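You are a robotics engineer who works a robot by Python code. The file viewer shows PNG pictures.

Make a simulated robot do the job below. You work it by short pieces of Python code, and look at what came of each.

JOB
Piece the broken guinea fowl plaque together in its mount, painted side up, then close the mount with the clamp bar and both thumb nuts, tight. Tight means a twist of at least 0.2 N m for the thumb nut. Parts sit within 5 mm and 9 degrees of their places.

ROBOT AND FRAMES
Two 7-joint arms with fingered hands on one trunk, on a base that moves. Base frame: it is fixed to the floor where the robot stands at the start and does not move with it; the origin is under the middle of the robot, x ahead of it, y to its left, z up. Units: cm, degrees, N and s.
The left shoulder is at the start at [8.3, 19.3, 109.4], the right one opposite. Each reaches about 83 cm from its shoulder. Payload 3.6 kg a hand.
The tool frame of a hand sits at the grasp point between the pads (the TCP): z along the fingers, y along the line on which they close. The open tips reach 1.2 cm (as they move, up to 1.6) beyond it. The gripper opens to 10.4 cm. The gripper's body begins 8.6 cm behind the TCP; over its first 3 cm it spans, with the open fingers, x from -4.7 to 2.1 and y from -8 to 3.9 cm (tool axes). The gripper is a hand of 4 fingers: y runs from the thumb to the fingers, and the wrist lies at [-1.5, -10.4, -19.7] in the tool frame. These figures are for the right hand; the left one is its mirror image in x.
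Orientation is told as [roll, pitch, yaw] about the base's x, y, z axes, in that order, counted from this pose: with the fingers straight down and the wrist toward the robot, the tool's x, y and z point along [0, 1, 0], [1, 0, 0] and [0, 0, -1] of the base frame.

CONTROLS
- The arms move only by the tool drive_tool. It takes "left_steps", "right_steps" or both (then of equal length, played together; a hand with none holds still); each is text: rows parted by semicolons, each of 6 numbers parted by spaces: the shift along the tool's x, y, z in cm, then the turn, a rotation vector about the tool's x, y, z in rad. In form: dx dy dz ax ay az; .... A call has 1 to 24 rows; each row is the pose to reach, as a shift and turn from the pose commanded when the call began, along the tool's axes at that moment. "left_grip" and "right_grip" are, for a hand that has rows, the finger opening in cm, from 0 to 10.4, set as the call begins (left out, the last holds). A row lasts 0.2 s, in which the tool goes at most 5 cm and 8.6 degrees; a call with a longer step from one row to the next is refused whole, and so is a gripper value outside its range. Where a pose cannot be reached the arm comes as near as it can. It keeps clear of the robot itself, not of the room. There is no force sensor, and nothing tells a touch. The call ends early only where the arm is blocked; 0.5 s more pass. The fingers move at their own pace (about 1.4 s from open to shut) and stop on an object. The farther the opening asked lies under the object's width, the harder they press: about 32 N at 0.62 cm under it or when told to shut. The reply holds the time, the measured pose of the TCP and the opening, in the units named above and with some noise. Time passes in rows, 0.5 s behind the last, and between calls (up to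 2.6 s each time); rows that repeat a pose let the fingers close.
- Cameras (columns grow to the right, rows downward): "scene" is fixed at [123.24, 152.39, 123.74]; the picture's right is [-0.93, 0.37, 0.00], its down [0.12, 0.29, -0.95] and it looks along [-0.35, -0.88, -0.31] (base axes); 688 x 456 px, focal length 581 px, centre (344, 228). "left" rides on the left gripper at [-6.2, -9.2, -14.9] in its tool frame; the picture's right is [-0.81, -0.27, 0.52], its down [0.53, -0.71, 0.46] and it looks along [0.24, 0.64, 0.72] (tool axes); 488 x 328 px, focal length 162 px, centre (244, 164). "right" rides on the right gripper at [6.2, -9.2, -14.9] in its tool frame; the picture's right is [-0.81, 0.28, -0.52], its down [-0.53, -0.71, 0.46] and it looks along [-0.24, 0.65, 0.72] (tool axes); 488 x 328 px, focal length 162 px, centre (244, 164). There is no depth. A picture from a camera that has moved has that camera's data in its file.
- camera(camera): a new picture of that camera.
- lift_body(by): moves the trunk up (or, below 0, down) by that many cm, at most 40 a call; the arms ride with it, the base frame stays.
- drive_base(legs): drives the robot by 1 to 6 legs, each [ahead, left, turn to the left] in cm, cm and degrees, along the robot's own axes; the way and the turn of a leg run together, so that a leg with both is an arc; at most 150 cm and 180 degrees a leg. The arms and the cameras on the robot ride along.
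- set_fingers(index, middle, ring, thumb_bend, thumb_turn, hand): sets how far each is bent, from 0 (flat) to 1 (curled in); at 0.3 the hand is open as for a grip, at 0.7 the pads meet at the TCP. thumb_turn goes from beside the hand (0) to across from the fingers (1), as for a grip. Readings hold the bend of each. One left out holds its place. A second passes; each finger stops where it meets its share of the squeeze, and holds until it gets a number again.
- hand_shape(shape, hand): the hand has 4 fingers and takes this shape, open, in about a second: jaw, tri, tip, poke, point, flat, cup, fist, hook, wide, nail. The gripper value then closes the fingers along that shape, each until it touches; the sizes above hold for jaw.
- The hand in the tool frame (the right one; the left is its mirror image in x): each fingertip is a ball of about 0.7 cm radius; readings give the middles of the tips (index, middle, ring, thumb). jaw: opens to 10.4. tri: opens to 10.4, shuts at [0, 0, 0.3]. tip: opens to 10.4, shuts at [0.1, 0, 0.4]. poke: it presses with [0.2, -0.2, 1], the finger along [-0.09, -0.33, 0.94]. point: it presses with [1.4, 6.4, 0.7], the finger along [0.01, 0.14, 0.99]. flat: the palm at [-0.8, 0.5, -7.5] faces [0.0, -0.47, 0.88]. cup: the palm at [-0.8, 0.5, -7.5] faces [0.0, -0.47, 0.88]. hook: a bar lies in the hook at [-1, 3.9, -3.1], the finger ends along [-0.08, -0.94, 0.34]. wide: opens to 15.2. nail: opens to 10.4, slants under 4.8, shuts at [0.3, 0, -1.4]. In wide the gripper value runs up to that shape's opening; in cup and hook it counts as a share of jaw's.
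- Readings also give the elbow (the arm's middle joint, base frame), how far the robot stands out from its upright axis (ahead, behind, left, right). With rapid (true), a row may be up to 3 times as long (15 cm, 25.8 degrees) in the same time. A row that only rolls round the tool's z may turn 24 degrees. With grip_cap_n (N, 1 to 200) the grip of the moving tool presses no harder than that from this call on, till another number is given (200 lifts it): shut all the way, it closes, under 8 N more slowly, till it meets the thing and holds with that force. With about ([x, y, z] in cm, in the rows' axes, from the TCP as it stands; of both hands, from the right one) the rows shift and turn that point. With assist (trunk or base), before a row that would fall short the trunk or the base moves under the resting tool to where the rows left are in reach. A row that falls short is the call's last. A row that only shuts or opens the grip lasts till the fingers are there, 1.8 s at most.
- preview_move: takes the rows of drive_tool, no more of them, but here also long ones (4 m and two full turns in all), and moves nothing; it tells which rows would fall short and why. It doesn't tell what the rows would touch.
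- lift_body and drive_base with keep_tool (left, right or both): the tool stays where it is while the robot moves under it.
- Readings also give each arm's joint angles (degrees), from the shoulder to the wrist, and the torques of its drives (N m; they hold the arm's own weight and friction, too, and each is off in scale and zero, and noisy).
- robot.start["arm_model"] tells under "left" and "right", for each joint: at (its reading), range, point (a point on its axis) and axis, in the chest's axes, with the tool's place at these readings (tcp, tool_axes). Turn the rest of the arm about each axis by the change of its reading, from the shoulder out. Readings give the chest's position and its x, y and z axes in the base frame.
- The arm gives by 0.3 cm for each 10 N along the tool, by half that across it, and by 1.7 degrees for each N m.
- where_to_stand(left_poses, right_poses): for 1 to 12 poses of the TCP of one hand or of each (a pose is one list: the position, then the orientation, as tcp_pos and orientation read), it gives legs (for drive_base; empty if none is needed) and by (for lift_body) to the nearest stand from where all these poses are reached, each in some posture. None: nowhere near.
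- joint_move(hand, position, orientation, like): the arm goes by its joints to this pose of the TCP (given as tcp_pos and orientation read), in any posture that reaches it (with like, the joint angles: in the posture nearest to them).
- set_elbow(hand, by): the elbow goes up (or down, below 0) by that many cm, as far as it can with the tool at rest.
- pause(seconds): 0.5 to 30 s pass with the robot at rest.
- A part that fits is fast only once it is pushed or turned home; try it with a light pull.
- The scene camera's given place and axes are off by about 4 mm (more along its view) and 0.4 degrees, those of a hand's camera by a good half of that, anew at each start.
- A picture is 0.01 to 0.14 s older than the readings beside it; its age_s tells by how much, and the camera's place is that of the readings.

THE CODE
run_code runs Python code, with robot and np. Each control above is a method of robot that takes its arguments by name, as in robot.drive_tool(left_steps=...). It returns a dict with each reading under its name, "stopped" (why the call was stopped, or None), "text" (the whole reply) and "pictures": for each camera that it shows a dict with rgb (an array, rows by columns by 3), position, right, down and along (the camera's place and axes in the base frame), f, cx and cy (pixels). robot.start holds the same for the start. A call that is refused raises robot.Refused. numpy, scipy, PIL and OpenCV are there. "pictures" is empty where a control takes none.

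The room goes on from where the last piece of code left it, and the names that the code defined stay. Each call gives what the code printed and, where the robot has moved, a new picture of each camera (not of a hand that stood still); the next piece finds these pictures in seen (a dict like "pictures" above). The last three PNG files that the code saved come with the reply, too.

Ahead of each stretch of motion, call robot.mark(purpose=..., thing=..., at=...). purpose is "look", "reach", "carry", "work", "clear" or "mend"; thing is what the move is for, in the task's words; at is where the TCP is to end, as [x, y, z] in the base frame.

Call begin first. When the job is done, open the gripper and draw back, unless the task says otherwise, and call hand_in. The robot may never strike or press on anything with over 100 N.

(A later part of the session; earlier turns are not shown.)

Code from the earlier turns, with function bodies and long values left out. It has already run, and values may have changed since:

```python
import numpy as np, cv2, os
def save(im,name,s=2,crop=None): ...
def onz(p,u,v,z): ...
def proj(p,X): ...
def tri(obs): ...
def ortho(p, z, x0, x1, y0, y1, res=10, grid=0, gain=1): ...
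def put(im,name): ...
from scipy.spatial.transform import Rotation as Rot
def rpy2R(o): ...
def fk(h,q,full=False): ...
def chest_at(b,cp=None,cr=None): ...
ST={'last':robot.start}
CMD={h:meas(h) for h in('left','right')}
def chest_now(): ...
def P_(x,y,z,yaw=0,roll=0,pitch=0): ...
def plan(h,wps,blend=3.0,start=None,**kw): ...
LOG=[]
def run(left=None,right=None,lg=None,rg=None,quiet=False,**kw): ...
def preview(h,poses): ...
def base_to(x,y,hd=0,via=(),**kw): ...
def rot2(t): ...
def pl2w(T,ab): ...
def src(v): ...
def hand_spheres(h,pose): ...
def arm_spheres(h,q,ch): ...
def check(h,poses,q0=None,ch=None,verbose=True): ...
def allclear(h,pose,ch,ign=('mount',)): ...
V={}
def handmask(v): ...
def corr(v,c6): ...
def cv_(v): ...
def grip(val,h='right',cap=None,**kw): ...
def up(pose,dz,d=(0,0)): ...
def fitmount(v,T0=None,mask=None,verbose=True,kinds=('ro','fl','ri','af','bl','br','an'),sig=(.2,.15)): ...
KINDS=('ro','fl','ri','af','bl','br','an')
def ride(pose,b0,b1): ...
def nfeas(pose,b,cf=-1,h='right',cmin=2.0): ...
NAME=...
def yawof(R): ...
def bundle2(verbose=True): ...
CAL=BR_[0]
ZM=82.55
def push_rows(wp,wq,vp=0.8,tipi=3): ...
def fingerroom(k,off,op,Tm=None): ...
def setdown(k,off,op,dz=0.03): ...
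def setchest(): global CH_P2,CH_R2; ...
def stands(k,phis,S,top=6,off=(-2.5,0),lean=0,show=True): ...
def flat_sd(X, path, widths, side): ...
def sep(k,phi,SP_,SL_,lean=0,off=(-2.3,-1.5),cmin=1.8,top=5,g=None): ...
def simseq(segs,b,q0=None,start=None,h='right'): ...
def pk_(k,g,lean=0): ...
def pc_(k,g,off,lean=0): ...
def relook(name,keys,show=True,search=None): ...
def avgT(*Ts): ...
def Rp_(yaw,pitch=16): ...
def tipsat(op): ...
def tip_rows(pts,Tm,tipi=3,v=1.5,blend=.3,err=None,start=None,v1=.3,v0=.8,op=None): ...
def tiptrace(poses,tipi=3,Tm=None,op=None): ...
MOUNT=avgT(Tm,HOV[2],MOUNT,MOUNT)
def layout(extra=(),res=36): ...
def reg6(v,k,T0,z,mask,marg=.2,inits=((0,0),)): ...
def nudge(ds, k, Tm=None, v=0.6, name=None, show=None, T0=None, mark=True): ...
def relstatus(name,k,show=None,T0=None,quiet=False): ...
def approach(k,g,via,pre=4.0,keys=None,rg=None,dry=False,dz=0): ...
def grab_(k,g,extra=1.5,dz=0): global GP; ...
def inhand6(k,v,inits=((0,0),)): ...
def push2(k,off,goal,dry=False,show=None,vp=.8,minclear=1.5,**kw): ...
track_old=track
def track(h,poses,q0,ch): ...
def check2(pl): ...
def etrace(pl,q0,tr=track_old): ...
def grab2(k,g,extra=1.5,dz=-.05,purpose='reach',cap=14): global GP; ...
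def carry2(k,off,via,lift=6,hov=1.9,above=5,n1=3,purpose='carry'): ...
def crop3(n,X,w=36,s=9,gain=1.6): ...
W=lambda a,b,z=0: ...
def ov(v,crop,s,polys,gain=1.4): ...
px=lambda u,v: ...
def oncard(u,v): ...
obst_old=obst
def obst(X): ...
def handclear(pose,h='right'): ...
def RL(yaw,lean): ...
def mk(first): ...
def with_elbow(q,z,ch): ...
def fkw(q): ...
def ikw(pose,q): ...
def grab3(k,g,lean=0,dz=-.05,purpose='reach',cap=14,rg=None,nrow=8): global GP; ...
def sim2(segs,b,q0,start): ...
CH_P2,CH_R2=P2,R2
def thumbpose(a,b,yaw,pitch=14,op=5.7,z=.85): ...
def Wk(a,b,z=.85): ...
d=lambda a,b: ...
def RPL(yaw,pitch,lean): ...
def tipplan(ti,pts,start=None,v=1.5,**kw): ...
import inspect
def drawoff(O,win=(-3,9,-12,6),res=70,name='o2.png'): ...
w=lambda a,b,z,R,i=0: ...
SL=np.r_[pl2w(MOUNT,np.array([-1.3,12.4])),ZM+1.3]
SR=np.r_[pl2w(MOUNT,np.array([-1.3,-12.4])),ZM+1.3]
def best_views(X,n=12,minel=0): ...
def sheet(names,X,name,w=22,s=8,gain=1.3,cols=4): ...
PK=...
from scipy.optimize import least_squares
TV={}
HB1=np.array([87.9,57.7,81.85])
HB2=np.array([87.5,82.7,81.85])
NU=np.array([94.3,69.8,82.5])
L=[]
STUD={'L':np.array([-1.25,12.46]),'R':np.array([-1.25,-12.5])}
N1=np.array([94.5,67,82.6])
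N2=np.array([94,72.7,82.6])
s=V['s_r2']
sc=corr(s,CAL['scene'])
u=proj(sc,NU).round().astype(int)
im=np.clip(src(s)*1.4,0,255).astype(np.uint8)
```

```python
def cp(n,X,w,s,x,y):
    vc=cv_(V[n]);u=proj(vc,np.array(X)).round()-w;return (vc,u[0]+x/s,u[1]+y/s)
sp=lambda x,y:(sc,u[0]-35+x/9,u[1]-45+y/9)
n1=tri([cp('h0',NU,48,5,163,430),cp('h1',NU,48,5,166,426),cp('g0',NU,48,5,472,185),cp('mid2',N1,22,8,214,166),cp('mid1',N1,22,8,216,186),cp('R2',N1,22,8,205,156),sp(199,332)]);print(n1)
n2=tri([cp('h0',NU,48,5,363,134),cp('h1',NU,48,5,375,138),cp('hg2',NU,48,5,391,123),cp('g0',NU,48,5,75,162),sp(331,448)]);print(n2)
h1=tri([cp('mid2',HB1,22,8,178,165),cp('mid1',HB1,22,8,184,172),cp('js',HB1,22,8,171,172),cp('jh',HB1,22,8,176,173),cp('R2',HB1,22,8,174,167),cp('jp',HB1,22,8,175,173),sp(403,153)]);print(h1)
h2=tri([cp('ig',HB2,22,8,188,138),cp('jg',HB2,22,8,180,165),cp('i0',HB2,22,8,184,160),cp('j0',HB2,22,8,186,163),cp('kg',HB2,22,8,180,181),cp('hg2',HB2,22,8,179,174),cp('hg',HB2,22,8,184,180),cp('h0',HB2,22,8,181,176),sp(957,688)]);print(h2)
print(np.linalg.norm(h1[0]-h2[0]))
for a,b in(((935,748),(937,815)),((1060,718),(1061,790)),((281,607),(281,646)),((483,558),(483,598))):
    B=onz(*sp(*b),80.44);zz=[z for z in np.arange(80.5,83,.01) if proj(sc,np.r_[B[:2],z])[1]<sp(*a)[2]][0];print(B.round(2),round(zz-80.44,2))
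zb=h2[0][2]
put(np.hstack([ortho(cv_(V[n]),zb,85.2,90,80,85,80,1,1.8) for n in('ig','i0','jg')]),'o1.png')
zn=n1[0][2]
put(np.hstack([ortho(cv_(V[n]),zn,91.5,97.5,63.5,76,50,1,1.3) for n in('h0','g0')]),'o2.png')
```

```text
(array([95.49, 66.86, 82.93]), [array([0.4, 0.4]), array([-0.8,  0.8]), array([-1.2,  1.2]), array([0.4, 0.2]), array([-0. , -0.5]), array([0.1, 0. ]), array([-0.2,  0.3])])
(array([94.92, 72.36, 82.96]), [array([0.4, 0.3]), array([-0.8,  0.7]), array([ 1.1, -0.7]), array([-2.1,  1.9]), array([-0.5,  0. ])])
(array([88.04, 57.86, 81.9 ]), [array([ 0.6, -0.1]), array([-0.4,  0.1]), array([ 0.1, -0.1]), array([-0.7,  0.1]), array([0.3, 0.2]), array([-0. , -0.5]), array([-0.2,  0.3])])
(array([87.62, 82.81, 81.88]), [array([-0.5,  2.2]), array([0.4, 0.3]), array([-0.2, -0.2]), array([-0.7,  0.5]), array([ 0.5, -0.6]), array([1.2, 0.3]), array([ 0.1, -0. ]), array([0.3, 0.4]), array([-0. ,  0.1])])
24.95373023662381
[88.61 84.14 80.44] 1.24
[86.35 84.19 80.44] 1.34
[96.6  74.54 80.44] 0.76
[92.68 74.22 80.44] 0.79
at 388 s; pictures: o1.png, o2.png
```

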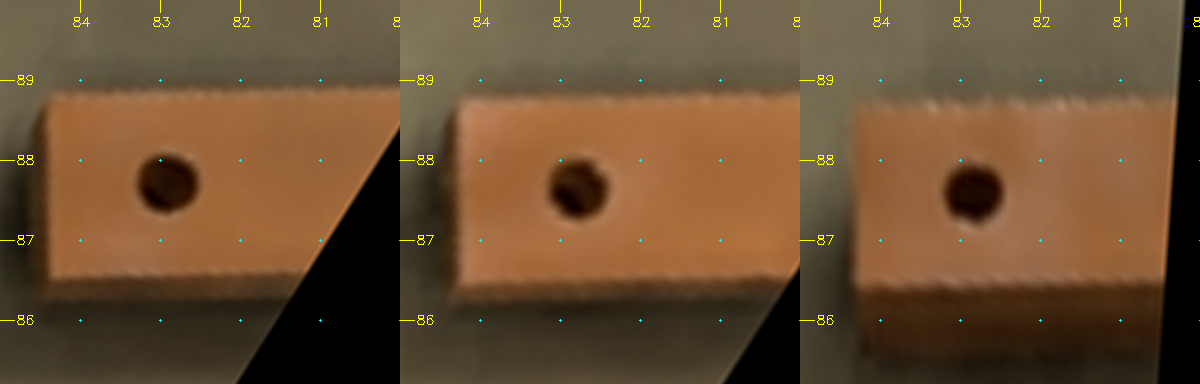

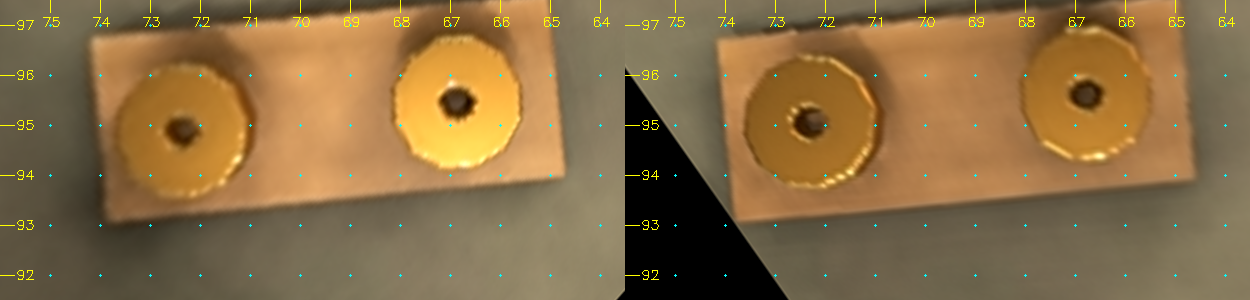

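```python
BH1=h1[0];BH2=h2[0];NUT1=n1[0];NUT2=n2[0]
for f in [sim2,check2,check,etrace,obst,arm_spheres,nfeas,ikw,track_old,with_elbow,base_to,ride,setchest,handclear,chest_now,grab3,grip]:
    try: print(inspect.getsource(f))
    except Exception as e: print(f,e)
print(robot.start['arm_model']['right'])
```

```text
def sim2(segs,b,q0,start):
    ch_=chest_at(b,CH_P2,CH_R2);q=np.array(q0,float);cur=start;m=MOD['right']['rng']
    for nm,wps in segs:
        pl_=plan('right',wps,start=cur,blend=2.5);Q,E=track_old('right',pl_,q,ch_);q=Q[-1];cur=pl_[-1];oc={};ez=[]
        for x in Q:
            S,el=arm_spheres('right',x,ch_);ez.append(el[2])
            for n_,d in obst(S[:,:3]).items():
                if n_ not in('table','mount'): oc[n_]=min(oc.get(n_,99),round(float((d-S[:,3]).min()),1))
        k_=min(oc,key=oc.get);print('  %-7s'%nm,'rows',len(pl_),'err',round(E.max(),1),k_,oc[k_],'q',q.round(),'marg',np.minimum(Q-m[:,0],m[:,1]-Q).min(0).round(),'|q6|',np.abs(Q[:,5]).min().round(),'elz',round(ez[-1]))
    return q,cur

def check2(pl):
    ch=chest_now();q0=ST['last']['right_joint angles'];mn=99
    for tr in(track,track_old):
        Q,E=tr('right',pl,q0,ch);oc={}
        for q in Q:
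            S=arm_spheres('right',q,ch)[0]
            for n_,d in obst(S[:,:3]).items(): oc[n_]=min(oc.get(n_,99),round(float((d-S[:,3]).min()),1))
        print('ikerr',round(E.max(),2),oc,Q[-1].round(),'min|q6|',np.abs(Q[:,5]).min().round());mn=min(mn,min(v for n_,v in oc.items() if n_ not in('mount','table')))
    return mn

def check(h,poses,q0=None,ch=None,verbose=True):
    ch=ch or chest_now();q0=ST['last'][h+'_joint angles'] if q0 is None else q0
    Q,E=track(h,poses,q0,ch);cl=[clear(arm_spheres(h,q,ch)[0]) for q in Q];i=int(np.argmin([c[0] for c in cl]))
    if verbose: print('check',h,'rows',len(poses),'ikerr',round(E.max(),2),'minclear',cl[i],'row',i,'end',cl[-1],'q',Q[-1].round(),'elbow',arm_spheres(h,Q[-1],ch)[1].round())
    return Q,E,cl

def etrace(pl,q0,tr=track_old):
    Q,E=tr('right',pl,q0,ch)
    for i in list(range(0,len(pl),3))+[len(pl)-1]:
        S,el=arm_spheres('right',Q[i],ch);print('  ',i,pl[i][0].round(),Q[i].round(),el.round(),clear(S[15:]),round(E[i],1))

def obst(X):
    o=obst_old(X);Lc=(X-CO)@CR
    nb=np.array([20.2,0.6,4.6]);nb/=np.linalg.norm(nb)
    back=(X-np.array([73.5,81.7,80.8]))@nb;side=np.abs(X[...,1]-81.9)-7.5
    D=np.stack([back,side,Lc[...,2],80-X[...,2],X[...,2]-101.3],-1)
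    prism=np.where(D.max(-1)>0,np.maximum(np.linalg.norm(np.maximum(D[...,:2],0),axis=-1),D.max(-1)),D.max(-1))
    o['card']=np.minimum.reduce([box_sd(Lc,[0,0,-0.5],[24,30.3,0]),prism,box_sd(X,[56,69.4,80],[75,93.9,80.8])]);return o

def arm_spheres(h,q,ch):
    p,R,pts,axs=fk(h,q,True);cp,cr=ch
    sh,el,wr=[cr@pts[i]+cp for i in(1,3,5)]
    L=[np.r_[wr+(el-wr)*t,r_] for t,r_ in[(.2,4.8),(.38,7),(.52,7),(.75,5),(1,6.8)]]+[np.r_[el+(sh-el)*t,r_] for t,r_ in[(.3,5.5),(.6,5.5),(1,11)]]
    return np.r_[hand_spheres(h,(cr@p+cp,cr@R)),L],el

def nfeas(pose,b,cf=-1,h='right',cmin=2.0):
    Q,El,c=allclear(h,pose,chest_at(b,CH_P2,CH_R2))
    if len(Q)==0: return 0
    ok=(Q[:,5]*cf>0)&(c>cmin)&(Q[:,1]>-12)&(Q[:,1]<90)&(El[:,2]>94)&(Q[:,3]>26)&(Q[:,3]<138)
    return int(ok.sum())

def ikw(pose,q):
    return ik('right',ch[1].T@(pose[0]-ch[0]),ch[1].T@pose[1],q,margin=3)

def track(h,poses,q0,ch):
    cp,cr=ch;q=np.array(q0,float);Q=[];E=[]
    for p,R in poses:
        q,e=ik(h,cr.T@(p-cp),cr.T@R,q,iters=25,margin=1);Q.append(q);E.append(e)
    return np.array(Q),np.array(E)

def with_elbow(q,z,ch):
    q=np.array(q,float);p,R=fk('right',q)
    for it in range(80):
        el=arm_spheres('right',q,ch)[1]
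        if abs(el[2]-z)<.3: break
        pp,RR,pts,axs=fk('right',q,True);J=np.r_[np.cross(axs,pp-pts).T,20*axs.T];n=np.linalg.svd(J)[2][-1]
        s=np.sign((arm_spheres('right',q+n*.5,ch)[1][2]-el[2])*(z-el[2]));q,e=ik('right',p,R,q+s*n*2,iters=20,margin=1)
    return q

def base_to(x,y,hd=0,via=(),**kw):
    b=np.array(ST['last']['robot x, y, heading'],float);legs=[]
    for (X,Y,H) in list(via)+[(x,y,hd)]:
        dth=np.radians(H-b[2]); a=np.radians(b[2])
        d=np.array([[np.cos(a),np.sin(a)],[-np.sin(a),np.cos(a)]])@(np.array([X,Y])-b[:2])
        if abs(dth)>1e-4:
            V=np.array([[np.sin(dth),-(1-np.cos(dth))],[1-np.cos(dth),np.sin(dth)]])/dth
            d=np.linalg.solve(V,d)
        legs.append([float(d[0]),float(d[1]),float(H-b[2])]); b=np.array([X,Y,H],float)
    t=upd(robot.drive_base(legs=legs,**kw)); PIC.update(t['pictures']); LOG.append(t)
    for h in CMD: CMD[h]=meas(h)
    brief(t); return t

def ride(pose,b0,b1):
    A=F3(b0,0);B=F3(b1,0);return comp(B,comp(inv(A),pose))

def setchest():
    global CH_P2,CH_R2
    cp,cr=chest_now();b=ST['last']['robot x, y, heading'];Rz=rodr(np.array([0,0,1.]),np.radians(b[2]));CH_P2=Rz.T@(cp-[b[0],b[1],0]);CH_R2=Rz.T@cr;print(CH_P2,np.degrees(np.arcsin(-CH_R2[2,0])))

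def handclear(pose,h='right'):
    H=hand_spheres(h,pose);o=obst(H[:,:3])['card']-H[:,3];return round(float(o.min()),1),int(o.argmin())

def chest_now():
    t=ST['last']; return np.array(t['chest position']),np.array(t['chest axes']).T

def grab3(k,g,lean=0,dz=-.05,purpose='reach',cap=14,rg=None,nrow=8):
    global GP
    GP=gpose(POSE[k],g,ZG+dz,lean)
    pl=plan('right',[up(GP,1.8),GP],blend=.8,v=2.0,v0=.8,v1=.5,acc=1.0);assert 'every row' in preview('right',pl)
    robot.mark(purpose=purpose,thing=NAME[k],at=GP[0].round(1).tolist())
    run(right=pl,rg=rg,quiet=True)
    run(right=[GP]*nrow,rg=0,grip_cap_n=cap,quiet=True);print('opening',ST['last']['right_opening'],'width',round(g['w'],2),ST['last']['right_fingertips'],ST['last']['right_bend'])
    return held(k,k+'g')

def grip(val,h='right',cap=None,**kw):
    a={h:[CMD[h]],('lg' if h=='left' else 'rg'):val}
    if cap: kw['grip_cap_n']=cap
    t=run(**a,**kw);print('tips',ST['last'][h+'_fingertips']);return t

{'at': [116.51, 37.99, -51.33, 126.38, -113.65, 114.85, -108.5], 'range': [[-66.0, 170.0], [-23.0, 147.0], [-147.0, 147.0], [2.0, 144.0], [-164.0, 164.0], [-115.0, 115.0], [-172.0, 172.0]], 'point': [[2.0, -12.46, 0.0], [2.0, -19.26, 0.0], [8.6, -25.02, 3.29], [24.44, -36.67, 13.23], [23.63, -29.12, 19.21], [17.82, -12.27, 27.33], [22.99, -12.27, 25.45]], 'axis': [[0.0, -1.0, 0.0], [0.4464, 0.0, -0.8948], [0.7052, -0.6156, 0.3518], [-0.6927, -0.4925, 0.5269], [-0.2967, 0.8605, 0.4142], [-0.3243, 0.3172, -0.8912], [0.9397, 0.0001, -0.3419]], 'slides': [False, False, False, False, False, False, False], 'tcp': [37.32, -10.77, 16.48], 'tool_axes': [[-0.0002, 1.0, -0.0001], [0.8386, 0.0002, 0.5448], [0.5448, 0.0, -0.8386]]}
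at 388 s; pictures: none, as the robot has not moved
```

```python
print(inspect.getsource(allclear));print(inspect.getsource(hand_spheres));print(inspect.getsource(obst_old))
setchest()
BC=(BH1+BH2)/2;BY=np.degrees(np.arctan2(*(BH2-BH1)[[1,0]]))-90;print(BC,BY)
for dy in(0,-2,-4):
  for lean in(0,8,-8):
    ps=(BC+[0,dy,0],RL(BY,lean));print(dy,lean,handclear(ps),[nfeas(ps,b,cf) for b in[(39.6,64,7.2),(37,62,-3),(40,50,0),(40,40,10),(40,30,15)] for cf in(-1,1)])
```

```text
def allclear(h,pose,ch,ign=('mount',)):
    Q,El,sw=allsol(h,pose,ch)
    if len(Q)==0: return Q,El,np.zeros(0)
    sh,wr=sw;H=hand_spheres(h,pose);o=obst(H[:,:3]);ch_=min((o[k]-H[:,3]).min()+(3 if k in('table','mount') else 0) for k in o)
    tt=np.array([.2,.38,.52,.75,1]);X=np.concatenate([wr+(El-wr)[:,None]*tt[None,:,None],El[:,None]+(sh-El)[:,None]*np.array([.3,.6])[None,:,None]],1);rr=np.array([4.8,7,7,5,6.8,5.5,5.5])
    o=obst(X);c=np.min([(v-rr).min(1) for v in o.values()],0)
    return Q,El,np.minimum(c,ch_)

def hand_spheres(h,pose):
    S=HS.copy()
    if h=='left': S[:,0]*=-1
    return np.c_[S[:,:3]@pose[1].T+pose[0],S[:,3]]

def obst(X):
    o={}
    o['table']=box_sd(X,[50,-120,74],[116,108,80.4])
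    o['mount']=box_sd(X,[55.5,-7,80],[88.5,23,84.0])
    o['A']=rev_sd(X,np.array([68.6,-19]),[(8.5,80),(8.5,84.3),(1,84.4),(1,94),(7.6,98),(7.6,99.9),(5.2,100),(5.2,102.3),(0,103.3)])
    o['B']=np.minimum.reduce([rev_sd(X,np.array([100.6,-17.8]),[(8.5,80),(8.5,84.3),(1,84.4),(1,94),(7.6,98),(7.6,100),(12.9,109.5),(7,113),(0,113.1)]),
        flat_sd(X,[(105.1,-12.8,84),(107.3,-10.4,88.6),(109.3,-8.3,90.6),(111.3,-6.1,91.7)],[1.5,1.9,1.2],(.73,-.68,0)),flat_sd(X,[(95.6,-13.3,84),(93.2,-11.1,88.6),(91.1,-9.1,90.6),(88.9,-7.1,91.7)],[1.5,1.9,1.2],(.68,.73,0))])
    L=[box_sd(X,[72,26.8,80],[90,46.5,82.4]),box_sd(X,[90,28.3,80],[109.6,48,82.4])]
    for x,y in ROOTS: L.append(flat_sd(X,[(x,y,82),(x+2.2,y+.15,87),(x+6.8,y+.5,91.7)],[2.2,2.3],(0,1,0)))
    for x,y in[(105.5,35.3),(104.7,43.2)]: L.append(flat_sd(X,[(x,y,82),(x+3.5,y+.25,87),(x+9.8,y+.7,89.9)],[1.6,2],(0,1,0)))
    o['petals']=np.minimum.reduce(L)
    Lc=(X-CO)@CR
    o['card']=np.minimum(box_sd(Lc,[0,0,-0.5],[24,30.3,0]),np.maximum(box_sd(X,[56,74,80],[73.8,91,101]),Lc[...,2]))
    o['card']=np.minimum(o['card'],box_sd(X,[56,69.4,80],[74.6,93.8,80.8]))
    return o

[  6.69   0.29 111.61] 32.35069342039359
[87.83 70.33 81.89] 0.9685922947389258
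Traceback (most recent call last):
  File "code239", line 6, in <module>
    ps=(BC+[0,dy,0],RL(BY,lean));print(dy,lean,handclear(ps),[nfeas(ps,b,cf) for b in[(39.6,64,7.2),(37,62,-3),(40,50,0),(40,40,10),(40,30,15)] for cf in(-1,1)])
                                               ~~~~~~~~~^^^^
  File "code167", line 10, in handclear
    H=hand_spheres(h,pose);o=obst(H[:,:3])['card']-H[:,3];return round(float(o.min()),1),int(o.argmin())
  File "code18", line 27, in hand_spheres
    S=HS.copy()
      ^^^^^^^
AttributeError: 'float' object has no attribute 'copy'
at 388 s; pictures: none, as the robot has not moved
```

```python
import linecache,re,types
HSTUD=2.66
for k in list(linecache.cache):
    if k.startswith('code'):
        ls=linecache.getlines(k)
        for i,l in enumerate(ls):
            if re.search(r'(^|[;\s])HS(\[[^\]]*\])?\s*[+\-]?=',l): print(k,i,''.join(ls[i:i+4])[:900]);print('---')
mine={'w','u','s','sc','L','O','R0','R1','R2','R3','OP','SL','SR','N1','N2','NU','TV','PK','cp','sp','h1','h2','n1','n2','q0','BC','BY','res','obs','zb','zn','sheet','HB1','HB2','STUD','B','b','a','X','im','pl','t','o','Tr','tgt','wps','c0'}
import dis
def gl(co):
    S={i.argval for i in dis.get_instructions(co) if i.opname=='LOAD_GLOBAL'}
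    for c in co.co_consts:
        if isinstance(c,types.CodeType): S|=gl(c)
    return S
for n,f in list(globals().items()):
    if isinstance(f,types.FunctionType) and f.__code__.co_filename.startswith('code'):
        x=gl(f.__code__)&mine
        if x: print(n,x)
```

```text
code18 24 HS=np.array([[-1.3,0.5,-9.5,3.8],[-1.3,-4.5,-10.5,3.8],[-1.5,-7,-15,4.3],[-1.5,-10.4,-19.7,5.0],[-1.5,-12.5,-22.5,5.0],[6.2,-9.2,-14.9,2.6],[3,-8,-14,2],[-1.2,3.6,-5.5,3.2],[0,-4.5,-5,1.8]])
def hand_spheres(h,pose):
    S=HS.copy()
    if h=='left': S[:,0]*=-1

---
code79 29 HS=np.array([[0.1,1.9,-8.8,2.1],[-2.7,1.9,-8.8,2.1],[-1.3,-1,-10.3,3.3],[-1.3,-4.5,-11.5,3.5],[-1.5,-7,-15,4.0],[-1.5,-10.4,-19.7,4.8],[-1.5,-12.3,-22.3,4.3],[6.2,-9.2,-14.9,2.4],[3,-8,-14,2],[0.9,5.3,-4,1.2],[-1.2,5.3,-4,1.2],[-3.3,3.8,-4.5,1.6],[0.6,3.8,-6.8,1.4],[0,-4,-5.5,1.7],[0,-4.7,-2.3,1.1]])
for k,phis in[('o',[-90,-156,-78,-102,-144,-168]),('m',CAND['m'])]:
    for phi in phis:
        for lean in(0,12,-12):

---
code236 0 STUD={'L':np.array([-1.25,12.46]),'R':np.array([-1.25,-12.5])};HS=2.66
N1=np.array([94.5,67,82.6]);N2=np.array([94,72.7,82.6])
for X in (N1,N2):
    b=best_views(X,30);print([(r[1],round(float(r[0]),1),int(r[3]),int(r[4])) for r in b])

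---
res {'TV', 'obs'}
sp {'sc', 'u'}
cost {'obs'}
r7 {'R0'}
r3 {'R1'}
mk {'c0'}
at 388 s; pictures: none, as the robot has not moved
```

```python
HS=np.array([[0.1,1.9,-8.8,2.1],[-2.7,1.9,-8.8,2.1],[-1.3,-1,-10.3,3.3],[-1.3,-4.5,-11.5,3.5],[-1.5,-7,-15,4.0],[-1.5,-10.4,-19.7,4.8],[-1.5,-12.3,-22.3,4.3],[6.2,-9.2,-14.9,2.4],[3,-8,-14,2],[0.9,5.3,-4,1.2],[-1.2,5.3,-4,1.2],[-3.3,3.8,-4.5,1.6],[0.6,3.8,-6.8,1.4],[0,-4,-5.5,1.7],[0,-4.7,-2.3,1.1]])
def sols(pose,b,cmin=1.5):
    Q,El,c=allclear('right',pose,chest_at(b,CH_P2,CH_R2))
    return Q,El,c
for dy in(0,-2,-4):
  for lean in(0,8,-8):
    ps=(BC+[0,dy,0],RL(BY,lean));out=[]
    for b in[(39.6,64,7.2),(37,62,-3),(40,50,0),(40,40,10),(40,30,15)]:
        Q,El,c=sols(ps,b);out.append((len(Q),round(float(c.max()),1) if len(Q) else None))
    print(dy,lean,handclear(ps),out)
```

```text
0 0 (-0.3, 6) [(42, -0.3), (43, -0.3), (28, -0.3), (10, -0.3), (0, None)]
0 8 (-0.5, 6) [(36, -0.5), (41, -0.5), (18, -0.5), (0, None), (0, None)]
0 -8 (1.7, 6) [(44, 1.7), (45, 1.7), (34, 1.7), (26, 1.7), (0, None)]
-2 0 (0.7, 6) [(45, 0.7), (45, 0.7), (32, 0.7), (23, 0.7), (0, None)]
-2 8 (-0.6, 6) [(36, -0.6), (44, -0.6), (25, -0.6), (0, None), (0, None)]
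-2 -8 (3.3, 6) [(42, 3.3), (43, 3.3), (38, 3.3), (30, 3.3), (0, None)]
-4 0 (2.2, 6) [(43, 2.2), (43, 2.2), (35, 2.2), (29, 2.2), (0, None)]
-4 8 (0.0, 6) [(33, 0.0), (46, 0.0), (30, 0.0), (20, 0.0), (0, None)]
-4 -8 (5.0, 6) [(41, 5.0), (44, 5.0), (38, 5.0), (34, 5.0), (8, 5.0)]
at 388 s; pictures: none, as the robot has not moved
```

```python
SW={k:pl2w(MOUNT,v) for k,v in STUD.items()};print(SW)
ZN=ZM+1.4+1.2+.35
def yawmap(xy,z,b,yaws=range(-200,141,20),dz=0):
    s_=''
    for y in yaws:
        chh=chest_at(b,CH_P2+[0,0,dz],CH_R2);Q,El,c=allclear('right',P_(xy[0],xy[1],z,y),chh)
        if len(Q)==0: s_+=' . ';continue
        ok=(Q[:,5]<0)&(c>1.5)&(El[:,2]>94)&(Q[:,3]<138)&(Q[:,0]>20)
        s_+='%2d '%ok.sum() if (c>1.5).any() else ' x '
    return s_
print(' '*24+''.join('%3d'%(y//10) for y in range(-200,141,20)))
for b in[(39.6,64,7.2),(37,62,-3),(38,55,-10),(36,55,0),(34,48,0),(32,40,0),(36,48,-15),(30,45,10)]:
    for k in'LR': print('%-22s'%str(b),k,yawmap(SW[k],ZN,b))
    print('%-22s'%'', 'N',yawmap(NUT2,82.8,b))
```

```text
{'L': array([60.09, 20.88]), 'R': array([58.71, -4.04])}
                        -20-18-16-14-12-10 -8 -6 -4 -2  0  2  4  6  8 10 12 14
(39.6, 64, 7.2)        L 21 19 13  .  .  .  .  .  .  .  1  3  4 15 22 23 24 25 
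(39.6, 64, 7.2)        R  x  x 29 32 37 37 34 32 30 33 29 27 25  .  .  .  .  x 
                       N  .  .  .  .  .  4  9 11 13 13 13 12 12 13 12 10 11 17 
(37, 62, -3)           L 19  9  4  1  .  .  .  .  .  .  . 16 17 18 19 22 24 23 
(37, 62, -3)           R  x  x 23 26 30 33 34 35 36 31 26 22 18 19  x  x  x  x 
                       N  .  .  .  .  .  .  .  . 13 18 19 18 17 18 20 20  .  . 
(38, 55, -10)          L  4  4  3  .  .  .  .  .  .  .  .  .  . 16 20 18 12  8 
(38, 55, -10)          R  x  x 18 22 26 30 32 33 32 29 26 21 19 12  x  x  x  x 
                       N  .  .  .  .  .  .  .  .  .  .  .  9 14 14  .  .  .  . 
(36, 55, 0)            L 11  4  1  .  .  .  .  .  .  .  .  .  . 23 20 23 24 19 
(36, 55, 0)            R  x  x 21 26 29 32 34 34 31 31 27 24 21 12  x  x  x  x 
                       N  .  .  .  .  .  .  .  .  .  7 18 20 20 22 20  .  .  . 
(34, 48, 0)            L  5  5  4  .  .  .  .  .  .  .  .  .  .  .  0 18 14  8 
(34, 48, 0)            R  x  x 13 22 25 30 33 33 29 26 28 26 17 12  x  x  x  x 
                       N  .  .  .  .  .  .  .  .  .  .  .  .  5  .  .  .  .  . 
(32, 40, 0)            L  9  9  8  8  0  .  .  .  .  .  .  .  .  .  .  .  8  9 
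(32, 40, 0)            R  x  x  6  3 10  .  .  .  .  . 20 25 17 13  x  x  x  x 
                       N  .  .  .  .  .  .  .  .  .  .  .  .  .  .  .  .  .  . 
(36, 48, -15)          L  9  7  7  7  .  .  .  .  .  .  .  .  .  .  7  8  9  9 
(36, 48, -15)          R  x  x  4  2  2 10 17 25 32 26 24 21 19 12  x  x  x  x 
                       N  .  .  .  .  .  .  .  .  .  .  .  .  .  .  .  .  .  . 
(30, 45, 10)           L  7  4  3  0  .  .  .  .  .  .  .  .  .  .  . 21 20 12 
(30, 45, 10)           R  x  x 15 23 28 30  0  0 23 18 19 20 18 15  x  x  x  x 
                       N  .  .  .  .  .  .  .  .  .  .  .  . 15  .  .  .  .  .
at 388 s; pictures: none, as the robot has not moved
```

```python
print(' '*24+''.join('%3d'%(y//10) for y in range(-200,141,20)))
for b in[(39,70,-5),(39,74,-10),(39,78,-10),(39,78,0),(38,84,-10),(38,84,0),(39,74,-20),(38,80,-20)]:
    for k in'LR': print('%-22s'%str(b),k,yawmap(SW[k],ZN,b))
    print('%-22s'%'', 'N',yawmap(NUT2,82.8,b))
print([ (t['robot x, y, heading'],round(t['time'])) for i,t in enumerate(LOG) if i==0 or np.abs(np.array(t['robot x, y, heading'])-LOG[i-1]['robot x, y, heading']).max()>1])
```

```text
-20-18-16-14-12-10 -8 -6 -4 -2  0  2  4  6  8 10 12 14
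(39, 70, -5)           L 19 14 13 10 16  .  .  .  . 23 25 25 16 12 18 23 23 20 
(39, 70, -5)           R  .  x 26 28 32 34 35 36 37 39 38 46  .  .  .  .  .  . 
                       N  .  .  .  .  .  .  5 10 15 18 16 16 15 16 16 19 21  . 
(39, 74, -10)          L 13 14 14 13 16 22  0 33 32 27 25 22 14 10 13 17 17 12 
(39, 74, -10)          R  .  . 41 42 35 35 36 37 39 43 48  .  .  .  .  .  .  . 
                       N  .  .  .  .  .  .  5 11 17 17 16 16 16 16 15 22 21  . 
(39, 78, -10)          L 12 15 17 19 25 29 32 33 32 28 27 22 19 12  9 13 10 12 
(39, 78, -10)          R  .  .  . 42 42 46 44 48 47 46  .  .  .  .  .  .  .  . 
                       N  .  .  .  .  .  x  9 13 17 16 16 15 15 16 15 21 18  . 
(39, 78, 0)            L 13 15 22 25 28 34 34 30 27 26 27 24 18 14 14 19 19 16 
(39, 78, 0)            R  .  .  . 42 44 49 48 46 43  .  .  .  .  .  .  .  .  . 
                       N 10  .  .  x  4  7  9 10 12 15 14 14 14 14 15 15 16 14 
(38, 84, -10)          L 12 14 15 21 26 30 32 33 32 30 24 20 20 20  7  3  9 10 
(38, 84, -10)          R  .  .  .  .  . 46 47  .  .  .  .  .  .  .  .  .  .  . 
                       N  .  .  .  .  x  1 11  6  6  7 15 14 14 15 16 20 18  . 
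(38, 84, 0)            L 13 22 23 26 31 34 35 35 36 31 26 24 21 17 11 10 12 11 
(38, 84, 0)            R  .  .  .  .  . 46 42  .  .  .  .  .  .  .  .  .  .  . 
                       N  x  .  x  x  6  8  9 10 14 14 13 13 13 13 14 16 17 13 
(39, 74, -20)          L 14  7  1  3  3  6 13 19 29 26 23 20 18 15  6 12 15 15 
(39, 74, -20)          R  .  . 43 42 36 32 34 36 42 46 46  .  .  .  .  .  .  . 
                       N  .  .  .  .  .  .  .  .  x 11 17 18 19 18 19 15  .  . 
(38, 80, -20)          L 12 14 16  9  8 13 20 28 29 27 21 21 23 18 10  7 14 13 
(38, 80, -20)          R  .  .  .  . 44 45 47 47 48  .  .  .  .  .  .  .  .  . 
                       N  .  .  .  .  .  .  .  x  x  x 15 17 17 17 21 19  .  . 
[([0.19, 0.14, -0.2], 2), ([23.81, 37.87, -0.6], 6), ([12.34, 43.91, 9.9], 27), ([33.67, 59.84, 4.9], 102), ([42.76, 59.56, 10.0], 138), ([41.67, 65.24, 11.9], 176), ([37.03, 62.16, -3.1], 292), ([7.13, 80.77, 16.9], 322), ([39.56, 63.97, 7.2], 337)]
at 388 s; pictures: none, as the robot has not moved
```

```python
LEAN=-9
GB=(np.r_[BC[:2]+rot2(BY)@np.array([0,-1.0]),81.78],RL(BY,LEAN));print(handclear(GB),handclear(up(GB,3)))
c0=CMD['right'];qn=ST['last']['right_joint angles'];ch=chest_now()
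HB=(GB[0]+[0.3,-1.2,3.2],GB[1])
def mkpath(v):
    if v==0: return [(c0[0]+[-.8,.1,.5],c0[1]),(c0[0]+[-.3,1.5,4],Rp_(-178,-10)),P_(72,14,95,-120),P_(80,32,99,-60),(np.array([88,54,97.]),RL(-5,-5)),(np.array([88.5,64,89.]),GB[1]),HB]
    if v==1: return [(c0[0]+[-.8,.1,.5],c0[1]),(c0[0]+[-.3,1,4],Rp_(-175,-10)),P_(69,7,93,-110),P_(76,18,97,-45),P_(83,36,98,0),(np.array([88,54,96.]),RL(5,-7)),(np.array([88.5,64,89.]),GB[1]),HB]
    if v==2: return [(c0[0]+[-.8,.1,.5],c0[1]),(c0[0]+[-.3,1,4],Rp_(-175,-10)),P_(70,6,92,-100),P_(77,14,95,-25),P_(84,33,97,10),(np.array([88,54,96.]),RL(10,-7)),(np.array([88.5,64,89.]),GB[1]),HB]
for v in range(3):
    pl=plan('right',mkpath(v),blend=3,v0=.6,v1=.8);print(v,len(pl),check2(pl));etrace(pl,qn)
```

```text
(2.8, 6) (2.3, 6)
ikerr 0.03 {'table': 5.8, 'mount': 3.1, 'A': 3.6, 'B': 17.6, 'petals': 7.3, 'card': 3.5} [-65. 146.  85. 125.  42. -84. 104.] min|q6| 46.0
ikerr 0.03 {'table': 5.8, 'mount': 3.1, 'A': 3.6, 'B': 17.6, 'petals': 7.3, 'card': 3.5} [-65. 146.  85. 125.  42. -84. 104.] min|q6| 56.0
0 30 3.5
   0 [63.  1. 86.] [ 87. 116. -81.  85. 100. -89. 161.] [ 45.  16. 117.] (14.2, 'A', 0) 0.0
   3 [65.  4. 90.] [ 83. 117. -70.  97.  92. -99. 156.] [ 45.  16. 119.] (17.2, 'card', 7) 0.0
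   6 [69.  9. 93.] [  82.  115.  -60.  111.   85. -105.  149.] [ 46.  16. 119.] (17.2, 'card', 7) 0.0
   9 [72. 14. 95.] [  80.  111.  -50.  122.   78. -111.  139.] [ 48.  16. 118.] (17.2, 'card', 7) 0.0
   12 [75. 21. 97.] [  78.  105.  -39.  134.   75. -114.  130.] [ 51.  15. 117.] (17.2, 'card', 7) 0.0
   15 [78. 28. 98.] [  51.   99.   -4.  140.   75. -114.  120.] [ 55.  16. 116.] (17.2, 'card', 7) 0.0
   18 [82. 37. 99.] [ 21. 113.  23. 143.  78. -93. 115.] [ 59.  19. 123.] (17.2, 'card', 7) 0.0
   21 [85. 46. 98.] [  7. 126.  34. 141.  75. -73. 110.] [ 64.  23. 127.] (17.2, 'card', 7) 0.0
   24 [88. 57. 95.] [ -8. 138.  42. 135.  67. -58. 108.] [ 70.  29. 128.] (17.2, 'card', 7) 0.0
   27 [88. 66. 87.] [-39. 146.  62. 128.  51. -69. 115.] [ 78.  34. 118.] (10.8, 'card', 0) 0.0
   29 [88. 68. 85.] [-65. 146.  85. 125.  42. -84. 104.] [ 79.  35. 107.] (7.3, 'petals', 2) 0.0
ikerr 0.01 {'table': 5.7, 'mount': 3.0, 'A': 3.5, 'B': 17.3, 'petals': 6.1, 'card': 3.5} [109.  34. -89. 125.  40. -88. 100.] min|q6| 77.0
ikerr 0.01 {'table': 5.7, 'mount': 3.0, 'A': 3.5, 'B': 17.3, 'petals': 0.1, 'card': 3.5} [  85.   29.  -63.  125.   28. -100.   81.] min|q6| 63.0
1 35 0.1
   0 [63.  0. 86.] [ 87. 116. -82.  85. 100. -89. 161.] [ 45.  16. 117.] (14.2, 'A', 0) 0.0
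   3 [64.  2. 89.] [ 84. 117. -72.  93.  92. -97. 151.] [ 45.  16. 119.] (17.2, 'card', 7) 0.0
   6 [66.  4. 91.] [ 82. 119. -68. 104.  83. -95. 140.] [ 45.  17. 120.] (17.2, 'card', 7) 0.0
   9 [68.  6. 92.] [ 81. 121. -65. 115.  74. -92. 127.] [ 44.  17. 121.] (17.2, 'card', 7) 0.0
   12 [70.  9. 94.] [ 83. 125. -63. 124.  69. -86. 113.] [ 42.  18. 122.] (17.2, 'card', 7) 0.0
   15 [73. 13. 95.] [ 85. 128. -61. 132.  67. -76.  98.] [ 41.  19. 122.] (17.2, 'card', 7) 0.0
   18 [75. 17. 97.] [ 88. 129. -59. 135.  70. -66.  78.] [ 40.  19. 122.] (17.2, 'card', 7) 0.0
   21 [79. 26. 97.] [ 88. 122. -52. 139.  74. -63.  66.] [ 42.  17. 120.] (17.2, 'card', 7) 0.0
   24 [83. 35. 98.] [ 85. 106. -40. 140.  77. -67.  54.] [ 50.  15. 116.] (17.2, 'card', 7) 0.0
   27 [86. 48. 97.] [ 86.  66. -35. 139.  63. -95.  64.] [ 66.  20. 104.] (13.3, 'mount', 4) 0.0
   30 [88. 60. 92.] [  88.   42.  -50.  133.   44. -102.   74.] [74. 30. 98.] (4.2, 'petals', 4) 0.0
   33 [88. 67. 86.] [  85.   30.  -61.  126.   30. -101.   80.] [75. 36. 95.] (0.4, 'petals', 4) 0.0
   34 [88. 68. 85.] [  85.   29.  -63.  125.   28. -100.   81.] [75. 36. 94.] (0.1, 'petals', 4) 0.0
ikerr 0.01 {'table': 5.7, 'mount': 3.0, 'A': 3.5, 'B': 17.1, 'petals': 5.6, 'card': 3.5} [109.  34. -89. 125.  40. -88. 100.] min|q6| 60.0
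ikerr 0.01 {'table': 5.7, 'mount': 3.0, 'A': 3.5, 'B': 17.1, 'petals': 0.1, 'card': 3.5} [  85.   29.  -63.  125.   28. -100.   81.] min|q6| 43.0
2 37 0.1
   0 [63.  0. 86.] [ 87. 116. -82.  85. 100. -89. 161.] [ 45.  16. 117.] (14.2, 'A', 0) 0.0
   3 [64.  2. 89.] [ 84. 117. -73.  92.  92. -96. 151.] [ 45.  16. 118.] (17.2, 'card', 7) 0.0
   6 [66.  3. 90.] [ 82. 119. -70. 103.  82. -93. 139.] [ 45.  17. 119.] (17.2, 'card', 7) 0.0
   9 [68.  5. 91.] [ 82. 121. -68. 112.  74. -88. 126.] [ 44.  17. 120.] (17.2, 'card', 7) 0.0
   12 [70.  6. 92.] [ 82. 124. -67. 119.  67. -80. 111.] [ 43.  18. 121.] (17.2, 'card', 7) 0.0
   15 [73.  9. 93.] [ 85. 128. -68. 125.  64. -68.  93.] [ 41.  19. 122.] (17.2, 'card', 7) 0.0
   18 [75. 11. 94.] [ 87. 131. -69. 126.  68. -54.  71.] [ 39.  19. 122.] (17.2, 'card', 7) 0.0
   21 [77. 14. 95.] [ 88. 131. -67. 124.  81. -43.  42.] [ 39.  19. 122.] (17.2, 'card', 7) 0.0
   24 [81. 26. 96.] [ 86. 121. -55. 131.  85. -48.  34.] [ 43.  17. 120.] (17.2, 'card', 7) 0.0
   27 [85. 39. 97.] [ 80.  96. -37. 136.  78. -66.  44.] [ 54.  15. 113.] (17.2, 'card', 7) 0.0
   30 [88. 52. 96.] [ 88.  59. -39. 135.  61. -94.  60.] [ 69.  23. 102.] (11.2, 'petals', 4) 0.0
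   33 [88. 63. 89.] [  87.   37.  -55.  130.   38. -102.   77.] [75. 32. 97.] (2.3, 'petals', 4) 0.0
   36 [88. 68. 85.] [  85.   29.  -63.  125.   28. -100.   81.] [75. 36. 94.] (0.1, 'petals', 4) 0.0
   36 [88. 68. 85.] [  85.   29.  -63.  125.   28. -100.   81.] [75. 36. 94.] (0.1, 'petals', 4) 0.0
at 388 s; pictures: none, as the robot has not moved
```

```python
def jsim(qa,qb,n=12,ch_=None,verbose=True):
    ch_=ch_ or ch;mn={}
    for t_ in np.linspace(0,1,n+1):
        q=np.array(qa)*(1-t_)+np.array(qb)*t_;p,R=fk('right',q);p=ch_[1]@p+ch_[0];R=ch_[1]@R;S,el=arm_spheres('right',q,ch_)
        o_={k:round(float((d-S[:,3]).min()),1) for k,d in obst(S[:,:3]).items()};k_=min(o_,key=o_.get)
        if verbose: print('  ',p.round(1),Rot.from_matrix(R@rpy2R([0,0,0]).T).as_euler('xyz',degrees=True).round(),el.round(),k_,o_[k_],'petals',o_['petals'],'tip',{k:round(float(d),1) for k,d in obst(p).items() if d<8})
plA=plan('right',[(c0[0]+[-.8,.1,.5],c0[1]),(c0[0]+[0,1.5,4],Rp_(-178,-10)),P_(70,6,95,-150)],blend=2,v0=.6,v1=2.5)
Q,E=track_old('right',plA,qn,ch);qa=Q[-1];print(len(plA),qa.round())
PB=(np.array([88.5,61,92.]),GB[1])
Qs,El,c=allclear('right',PB,ch);ok=(Qs[:,5]<0)&(Qs[:,0]>20)
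for q,e,c_ in zip(Qs[ok],El[ok],c[ok]): print(q.round(),e.round(),round(c_,1))
```

```text
7 [  75.  109.  -50.   97.   84. -114.  146.]
[ 164.   36. -135.  132.   59.  -54.  115.] [ 73.  32. 126.] 6.2
[ 159.   40. -129.  132.   59.  -59.  111.] [ 74.  31. 124.] 6.2
[ 153.   43. -123.  132.   58.  -64.  108.] [ 74.  30. 122.] 6.2
[ 147.   45. -116.  132.   58.  -68.  105.] [ 75.  29. 119.] 6.2
[ 140.   47. -108.  132.   57.  -73.  101.] [ 75.  28. 117.] 6.2
[132.  49. -99. 132.  56. -78.  98.] [ 75.  28. 114.] 6.2
[124.  49. -90. 132.  54. -82.  95.] [ 75.  27. 111.] 6.2
[116.  49. -81. 132.  52. -87.  91.] [ 75.  28. 108.] 6.2
[108.  47. -73. 132.  50. -91.  88.] [ 75.  28. 106.] 6.2
[101.  45. -65. 132.  48. -96.  84.] [ 75.  29. 103.] 6.2
[  95.   43.  -57.  132.   46. -100.   80.] [ 75.  30. 100.] 5.1
[  89.   40.  -51.  132.   43. -104.   76.] [74. 31. 98.] 3.7
[  84.   36.  -45.  132.   40. -108.   72.] [74. 32. 96.] 2.2
[  80.   32.  -40.  132.   36. -111.   67.] [73. 34. 94.] 0.8
at 388 s; pictures: none, as the robot has not moved
```

```python
qb=Qs[ok][6];jsim(qa,qb)
rng=np.random.default_rng(0);best=[]
for it in range(70):
    x1,y1,w1=rng.uniform(70,80),rng.uniform(5,12),rng.uniform(-140,-90);x2,y2,w2=rng.uniform(80,96),rng.uniform(16,30),rng.uniform(-80,-20);x3,y3,w3=rng.uniform(88,98),rng.uniform(40,50),rng.uniform(-30,20);z2=rng.uniform(96,101)
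    wp=[(c0[0]+[-.8,.1,.5],c0[1]),(c0[0]+[0,1.5,4],Rp_(-178,-10)),P_(x1,y1,93,w1),P_(x2,y2,z2,w2),(np.array([x3,y3,z2]),RL(w3,-4)),(np.array([89,62,90.]),GB[1]),HB]
    pl=plan('right',wp,blend=3,v0=.6,v1=.8);Q,E=track_old('right',pl,qn,ch)
    if Q[-1][0]<20 or E.max()>.3: continue
    best.append((arm_spheres('right',Q[-1],ch)[1][2].round(1),len(pl),np.round([x1,y1,w1,x2,y2,w2,x3,y3,w3,z2]).tolist(),Q[:,0].min().round(),Q[:,1].max().round()))
best.sort(key=lambda r:-r[0])
for r in best[:8]: print(r)
```

```text
[70.  6. 95.] [   0.    0. -150.] [ 50.  16. 118.] mount 12.2 petals 20.7 tip {}
   [73.2  8.9 91.8] [  -3.    3. -140.] [ 51.  15. 116.] mount 9.3 petals 15.9 tip {'mount': 7.8}
   [76.4 12.4 89.2] [  -5.    7. -129.] [ 53.  15. 113.] mount 7.0 petals 11.1 tip {'mount': 5.2}
   [79.7 16.5 87.3] [  -5.   11. -118.] [ 55.  15. 112.] mount 4.9 petals 6.3 tip {'table': 6.9, 'mount': 3.3}
   [82.7 21.  86. ] [  -5.   15. -106.] [ 57.  16. 110.] petals 2.3 petals 2.3 tip {'table': 5.6, 'mount': 2.0, 'petals': 6.8}
   [85.5 25.9 85.4] [ -2.  17. -93.] [ 60.  16. 109.] petals 0.5 petals 0.5 tip {'table': 5.0, 'mount': 3.3, 'petals': 2.9}
   [87.8 31.1 85.4] [  1.  19. -79.] [ 62.  17. 108.] petals 0.4 petals 0.4 tip {'table': 5.0, 'petals': -0.0}
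   [89.5 36.4 85.9] [  4.  19. -66.] [ 65.  18. 108.] petals -1.3 petals -1.3 tip {'table': 5.5, 'petals': 1.9}
   [90.7 41.8 86.9] [  7.  17. -52.] [ 67.  20. 108.] petals -1.4 petals -1.4 tip {'table': 6.5, 'petals': 2.6}
   [91.1 47.  88. ] [ 10.  14. -38.] [ 69.  22. 108.] petals -0.7 petals -0.7 tip {'table': 7.6, 'petals': 2.1}
   [90.9 52.  89.4] [ 11.  10. -25.] [ 72.  23. 109.] petals 0.0 petals 0.0 tip {'petals': 5.4}
   [90.  56.7 90.7] [ 11.   5. -12.] [ 74.  25. 110.] petals 4.2 petals 4.2 tip {}
   [88.5 61.  92. ] [9. 0. 1.] [ 75.  27. 111.] card 6.2 petals 9.5 tip {}
(np.float64(106.9), 33, [78.0, 10.0, -105.0, 95.0, 28.0, -69.0, 95.0, 41.0, -9.0, 98.0], np.float64(79.0), np.float64(116.0))
(np.float64(102.4), 34, [74.0, 8.0, -116.0, 96.0, 27.0, -61.0, 91.0, 49.0, 14.0, 99.0], np.float64(73.0), np.float64(116.0))
(np.float64(98.6), 33, [75.0, 7.0, -100.0, 95.0, 20.0, -48.0, 92.0, 49.0, -28.0, 100.0], np.float64(79.0), np.float64(116.0))
(np.float64(98.2), 32, [72.0, 12.0, -100.0, 88.0, 27.0, -44.0, 95.0, 49.0, -27.0, 100.0], np.float64(80.0), np.float64(119.0))
(np.float64(98.2), 35, [72.0, 7.0, -117.0, 94.0, 25.0, -64.0, 96.0, 44.0, 19.0, 98.0], np.float64(78.0), np.float64(116.0))
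(np.float64(97.6), 31, [70.0, 10.0, -106.0, 91.0, 26.0, -45.0, 89.0, 47.0, -30.0, 97.0], np.float64(79.0), np.float64(121.0))
(np.float64(96.7), 35, [76.0, 7.0, -110.0, 85.0, 21.0, -27.0, 90.0, 46.0, -26.0, 100.0], np.float64(79.0), np.float64(116.0))
(np.float64(95.9), 32, [75.0, 7.0, -101.0, 83.0, 24.0, -48.0, 95.0, 48.0, -25.0, 99.0], np.float64(80.0), np.float64(116.0))
at 388 s; pictures: none, as the robot has not moved
```

```python
wp=[(c0[0]+[-.8,.1,.5],c0[1]),(c0[0]+[0,1.5,4],Rp_(-178,-10)),P_(78,10,94,-108),P_(94,27,98.5,-66),(np.array([94.5,43,98.5]),RL(-12,-4)),(np.array([89,62,90.5]),GB[1]),HB]
pl=plan('right',wp,blend=4,v0=.6,v1=.8);print(len(pl),check2(pl));etrace(pl,qn);print(preview('right',pl[:20]))
```

```text
ikerr 0.07 {'table': 5.7, 'mount': 3.0, 'A': 3.6, 'B': 15.6, 'petals': 6.1, 'card': 3.5} [109.  34. -89. 125.  40. -88. 100.] min|q6| 85.0
ikerr 0.41 {'table': 5.7, 'mount': 3.0, 'A': 3.6, 'B': 15.6, 'petals': 6.2, 'card': 3.5} [114.  34. -94. 125.  41. -85. 103.] min|q6| 83.0
32 3.5
   0 [63.  1. 86.] [ 87. 116. -81.  85. 100. -89. 161.] [ 45.  16. 117.] (14.2, 'A', 0) 0.0
   3 [66.  3. 90.] [ 83. 115. -69.  93.  92. -99. 154.] [ 46.  16. 118.] (17.2, 'card', 7) 0.0
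   6 [71.  6. 91.] [  81.  111.  -61.  101.   82. -103.  144.] [ 48.  16. 117.] (17.2, 'card', 7) 0.0
   9 [75.  8. 93.] [  80.  107.  -53.  107.   72. -105.  130.] [ 50.  15. 116.] (17.2, 'card', 7) 0.0
   12 [82. 14. 95.] [  79.   96.  -42.  112.   62. -112.  115.] [ 55.  15. 113.] (17.2, 'card', 7) 0.0
   15 [91. 24. 98.] [ 130.   78.  -86.  110.   59. -112.  103.] [ 63.  18. 112.] (17.0, 'petals', 1) 0.0
   18 [94. 32. 98.] [ 131.   73.  -85.  114.   60. -104.   92.] [ 65.  19. 113.] (17.2, 'card', 7) 0.0
   21 [94. 38. 98.] [130.  72. -84. 120.  63. -92.  80.] [ 66.  19. 113.] (17.2, 'card', 7) 0.0
   24 [93. 48. 96.] [127.  66. -84. 126.  63. -83.  78.] [ 69.  21. 112.] (16.1, 'petals', 1) 0.0
   27 [90. 60. 91.] [121.  50. -88. 131.  53. -83.  93.] [ 75.  27. 110.] (11.9, 'petals', 1) 0.0
   30 [88. 67. 86.] [115.  36. -93. 126.  43. -85. 102.] [ 79.  34. 107.] (7.5, 'petals', 2) 0.0
   31 [88. 68. 85.] [114.  34. -94. 125.  41. -85. 103.] [ 79.  35. 106.] (7.0, 'petals', 2) 0.0
every row is in reach
right fingertips at the last pose, as now bent (base frame): [[97.8, 31.7, 98.1], [96.6, 30.4, 98.0], [91.9, 32.4, 103.9], [91.1, 36.7, 98.2]]
at 388 s; pictures: scene
```

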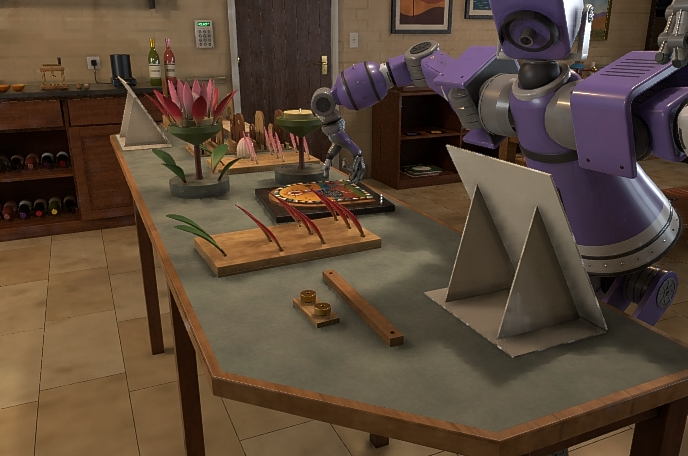

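```python
robot.mark(purpose='clear',thing=NAME['k'],at=pl[7][0].round(1).tolist())
t=run(right=pl[:8],rg=5.0);PLB=pl
Tr,o=relstatus('fin0','k',show=(-5,27,-15,15))
```

```text
right [72.35, 6.84, 91.89] [1.4, 4.1, -136.1] open 4.96 elbow [48.79, 15.31, 117.15] q [81.4, 109.1, -59.0, 103.5, 78.2, -104.0, 140.0] err [ 0.14  0.16 -0.06]
t 390.6 base [39.59, 63.95, 7.2] chest [46.07, 65.05, 111.87] stopped None
mount [60.68  8.3  -3.16] {'ro': (140, -0.02), 'af': (39, 0.14), 'an': (8, 0.03), 'bl': (28, 0.06), 'br': (58, 0.04)}
frame from neighbours [60.74  8.34 -3.33]
  q rel [ 0.05  0.01 -0.01] rim [ 0.11 -0.01 -0.19] 0.03 was [0.1  0.03 0.  ]
  c rel [ 0.06 -0.07  0.23] rim [ 0.1  -0.09  0.05] 0.02 was [ 0.04 -0.05  0.5 ]
  d rel [ 0.    0.08 -0.24] rim [ 0.08  0.07 -0.42] 0.05 was [0.1  0.12 2.  ]
  a rel [-0.03  0.1   1.81] rim [0.04 0.1  1.63] 0.06 was [-0.02  0.1   1.5 ]
  e rel [0.12 0.1  0.17] rim [ 0.21  0.11 -0.01] 0.13 was [0.14 0.03 0.  ]
  g rel [ 1.46 -1.01 28.33] rim [ 1.5  -1.01 28.16] 0.27 was [ 0.1  -0.14 -0.2 ]
  b rel [ 0.14 -0.05 -0.1 ] rim [ 0.17 -0.05 -0.28] 0.02 was [ 0.1  -0.03  0.  ]
  o rel [0.06 0.14 0.81] rim [0.13 0.14 0.63] 0.07 was [0.06 0.1  0.8 ]
  m rel [-0.05  0.02  1.19] rim [0.01 0.03 1.01] 0.11 was [-0.06  0.02  0.9 ]
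  i rel [ 0.16 -0.05  2.25] rim [ 0.21 -0.03  2.08] 0.21 was [ 0.15 -0.04  2.3 ]
  n rel [ 0.22 -0.06 -1.02] rim [ 0.26 -0.03 -1.19] 0.03 was [ 0.2  -0.06 -0.9 ]
  h rel [0.15 0.19 0.72] rim [0.22 0.21 0.54] 0.05 was [0.15 0.18 0.4 ]
  p rel [ 0.24 -0.09  2.14] rim [ 0.29 -0.06  1.96] 0.19 was [ 0.23 -0.06  2.2 ]
  j rel [0.07 0.07 0.26] rim [0.15 0.1  0.08] 0.02 was [ 0.1   0.03 -0.1 ]
  k rel [ 0.11 -0.09  0.61] rim [ 0.15 -0.06  0.43] 0.03 was [ 0.08 -0.08 -0.4 ]
thumb [14.    1.66] 9.36
at 391 s; pictures: scene, right, o1.png
```

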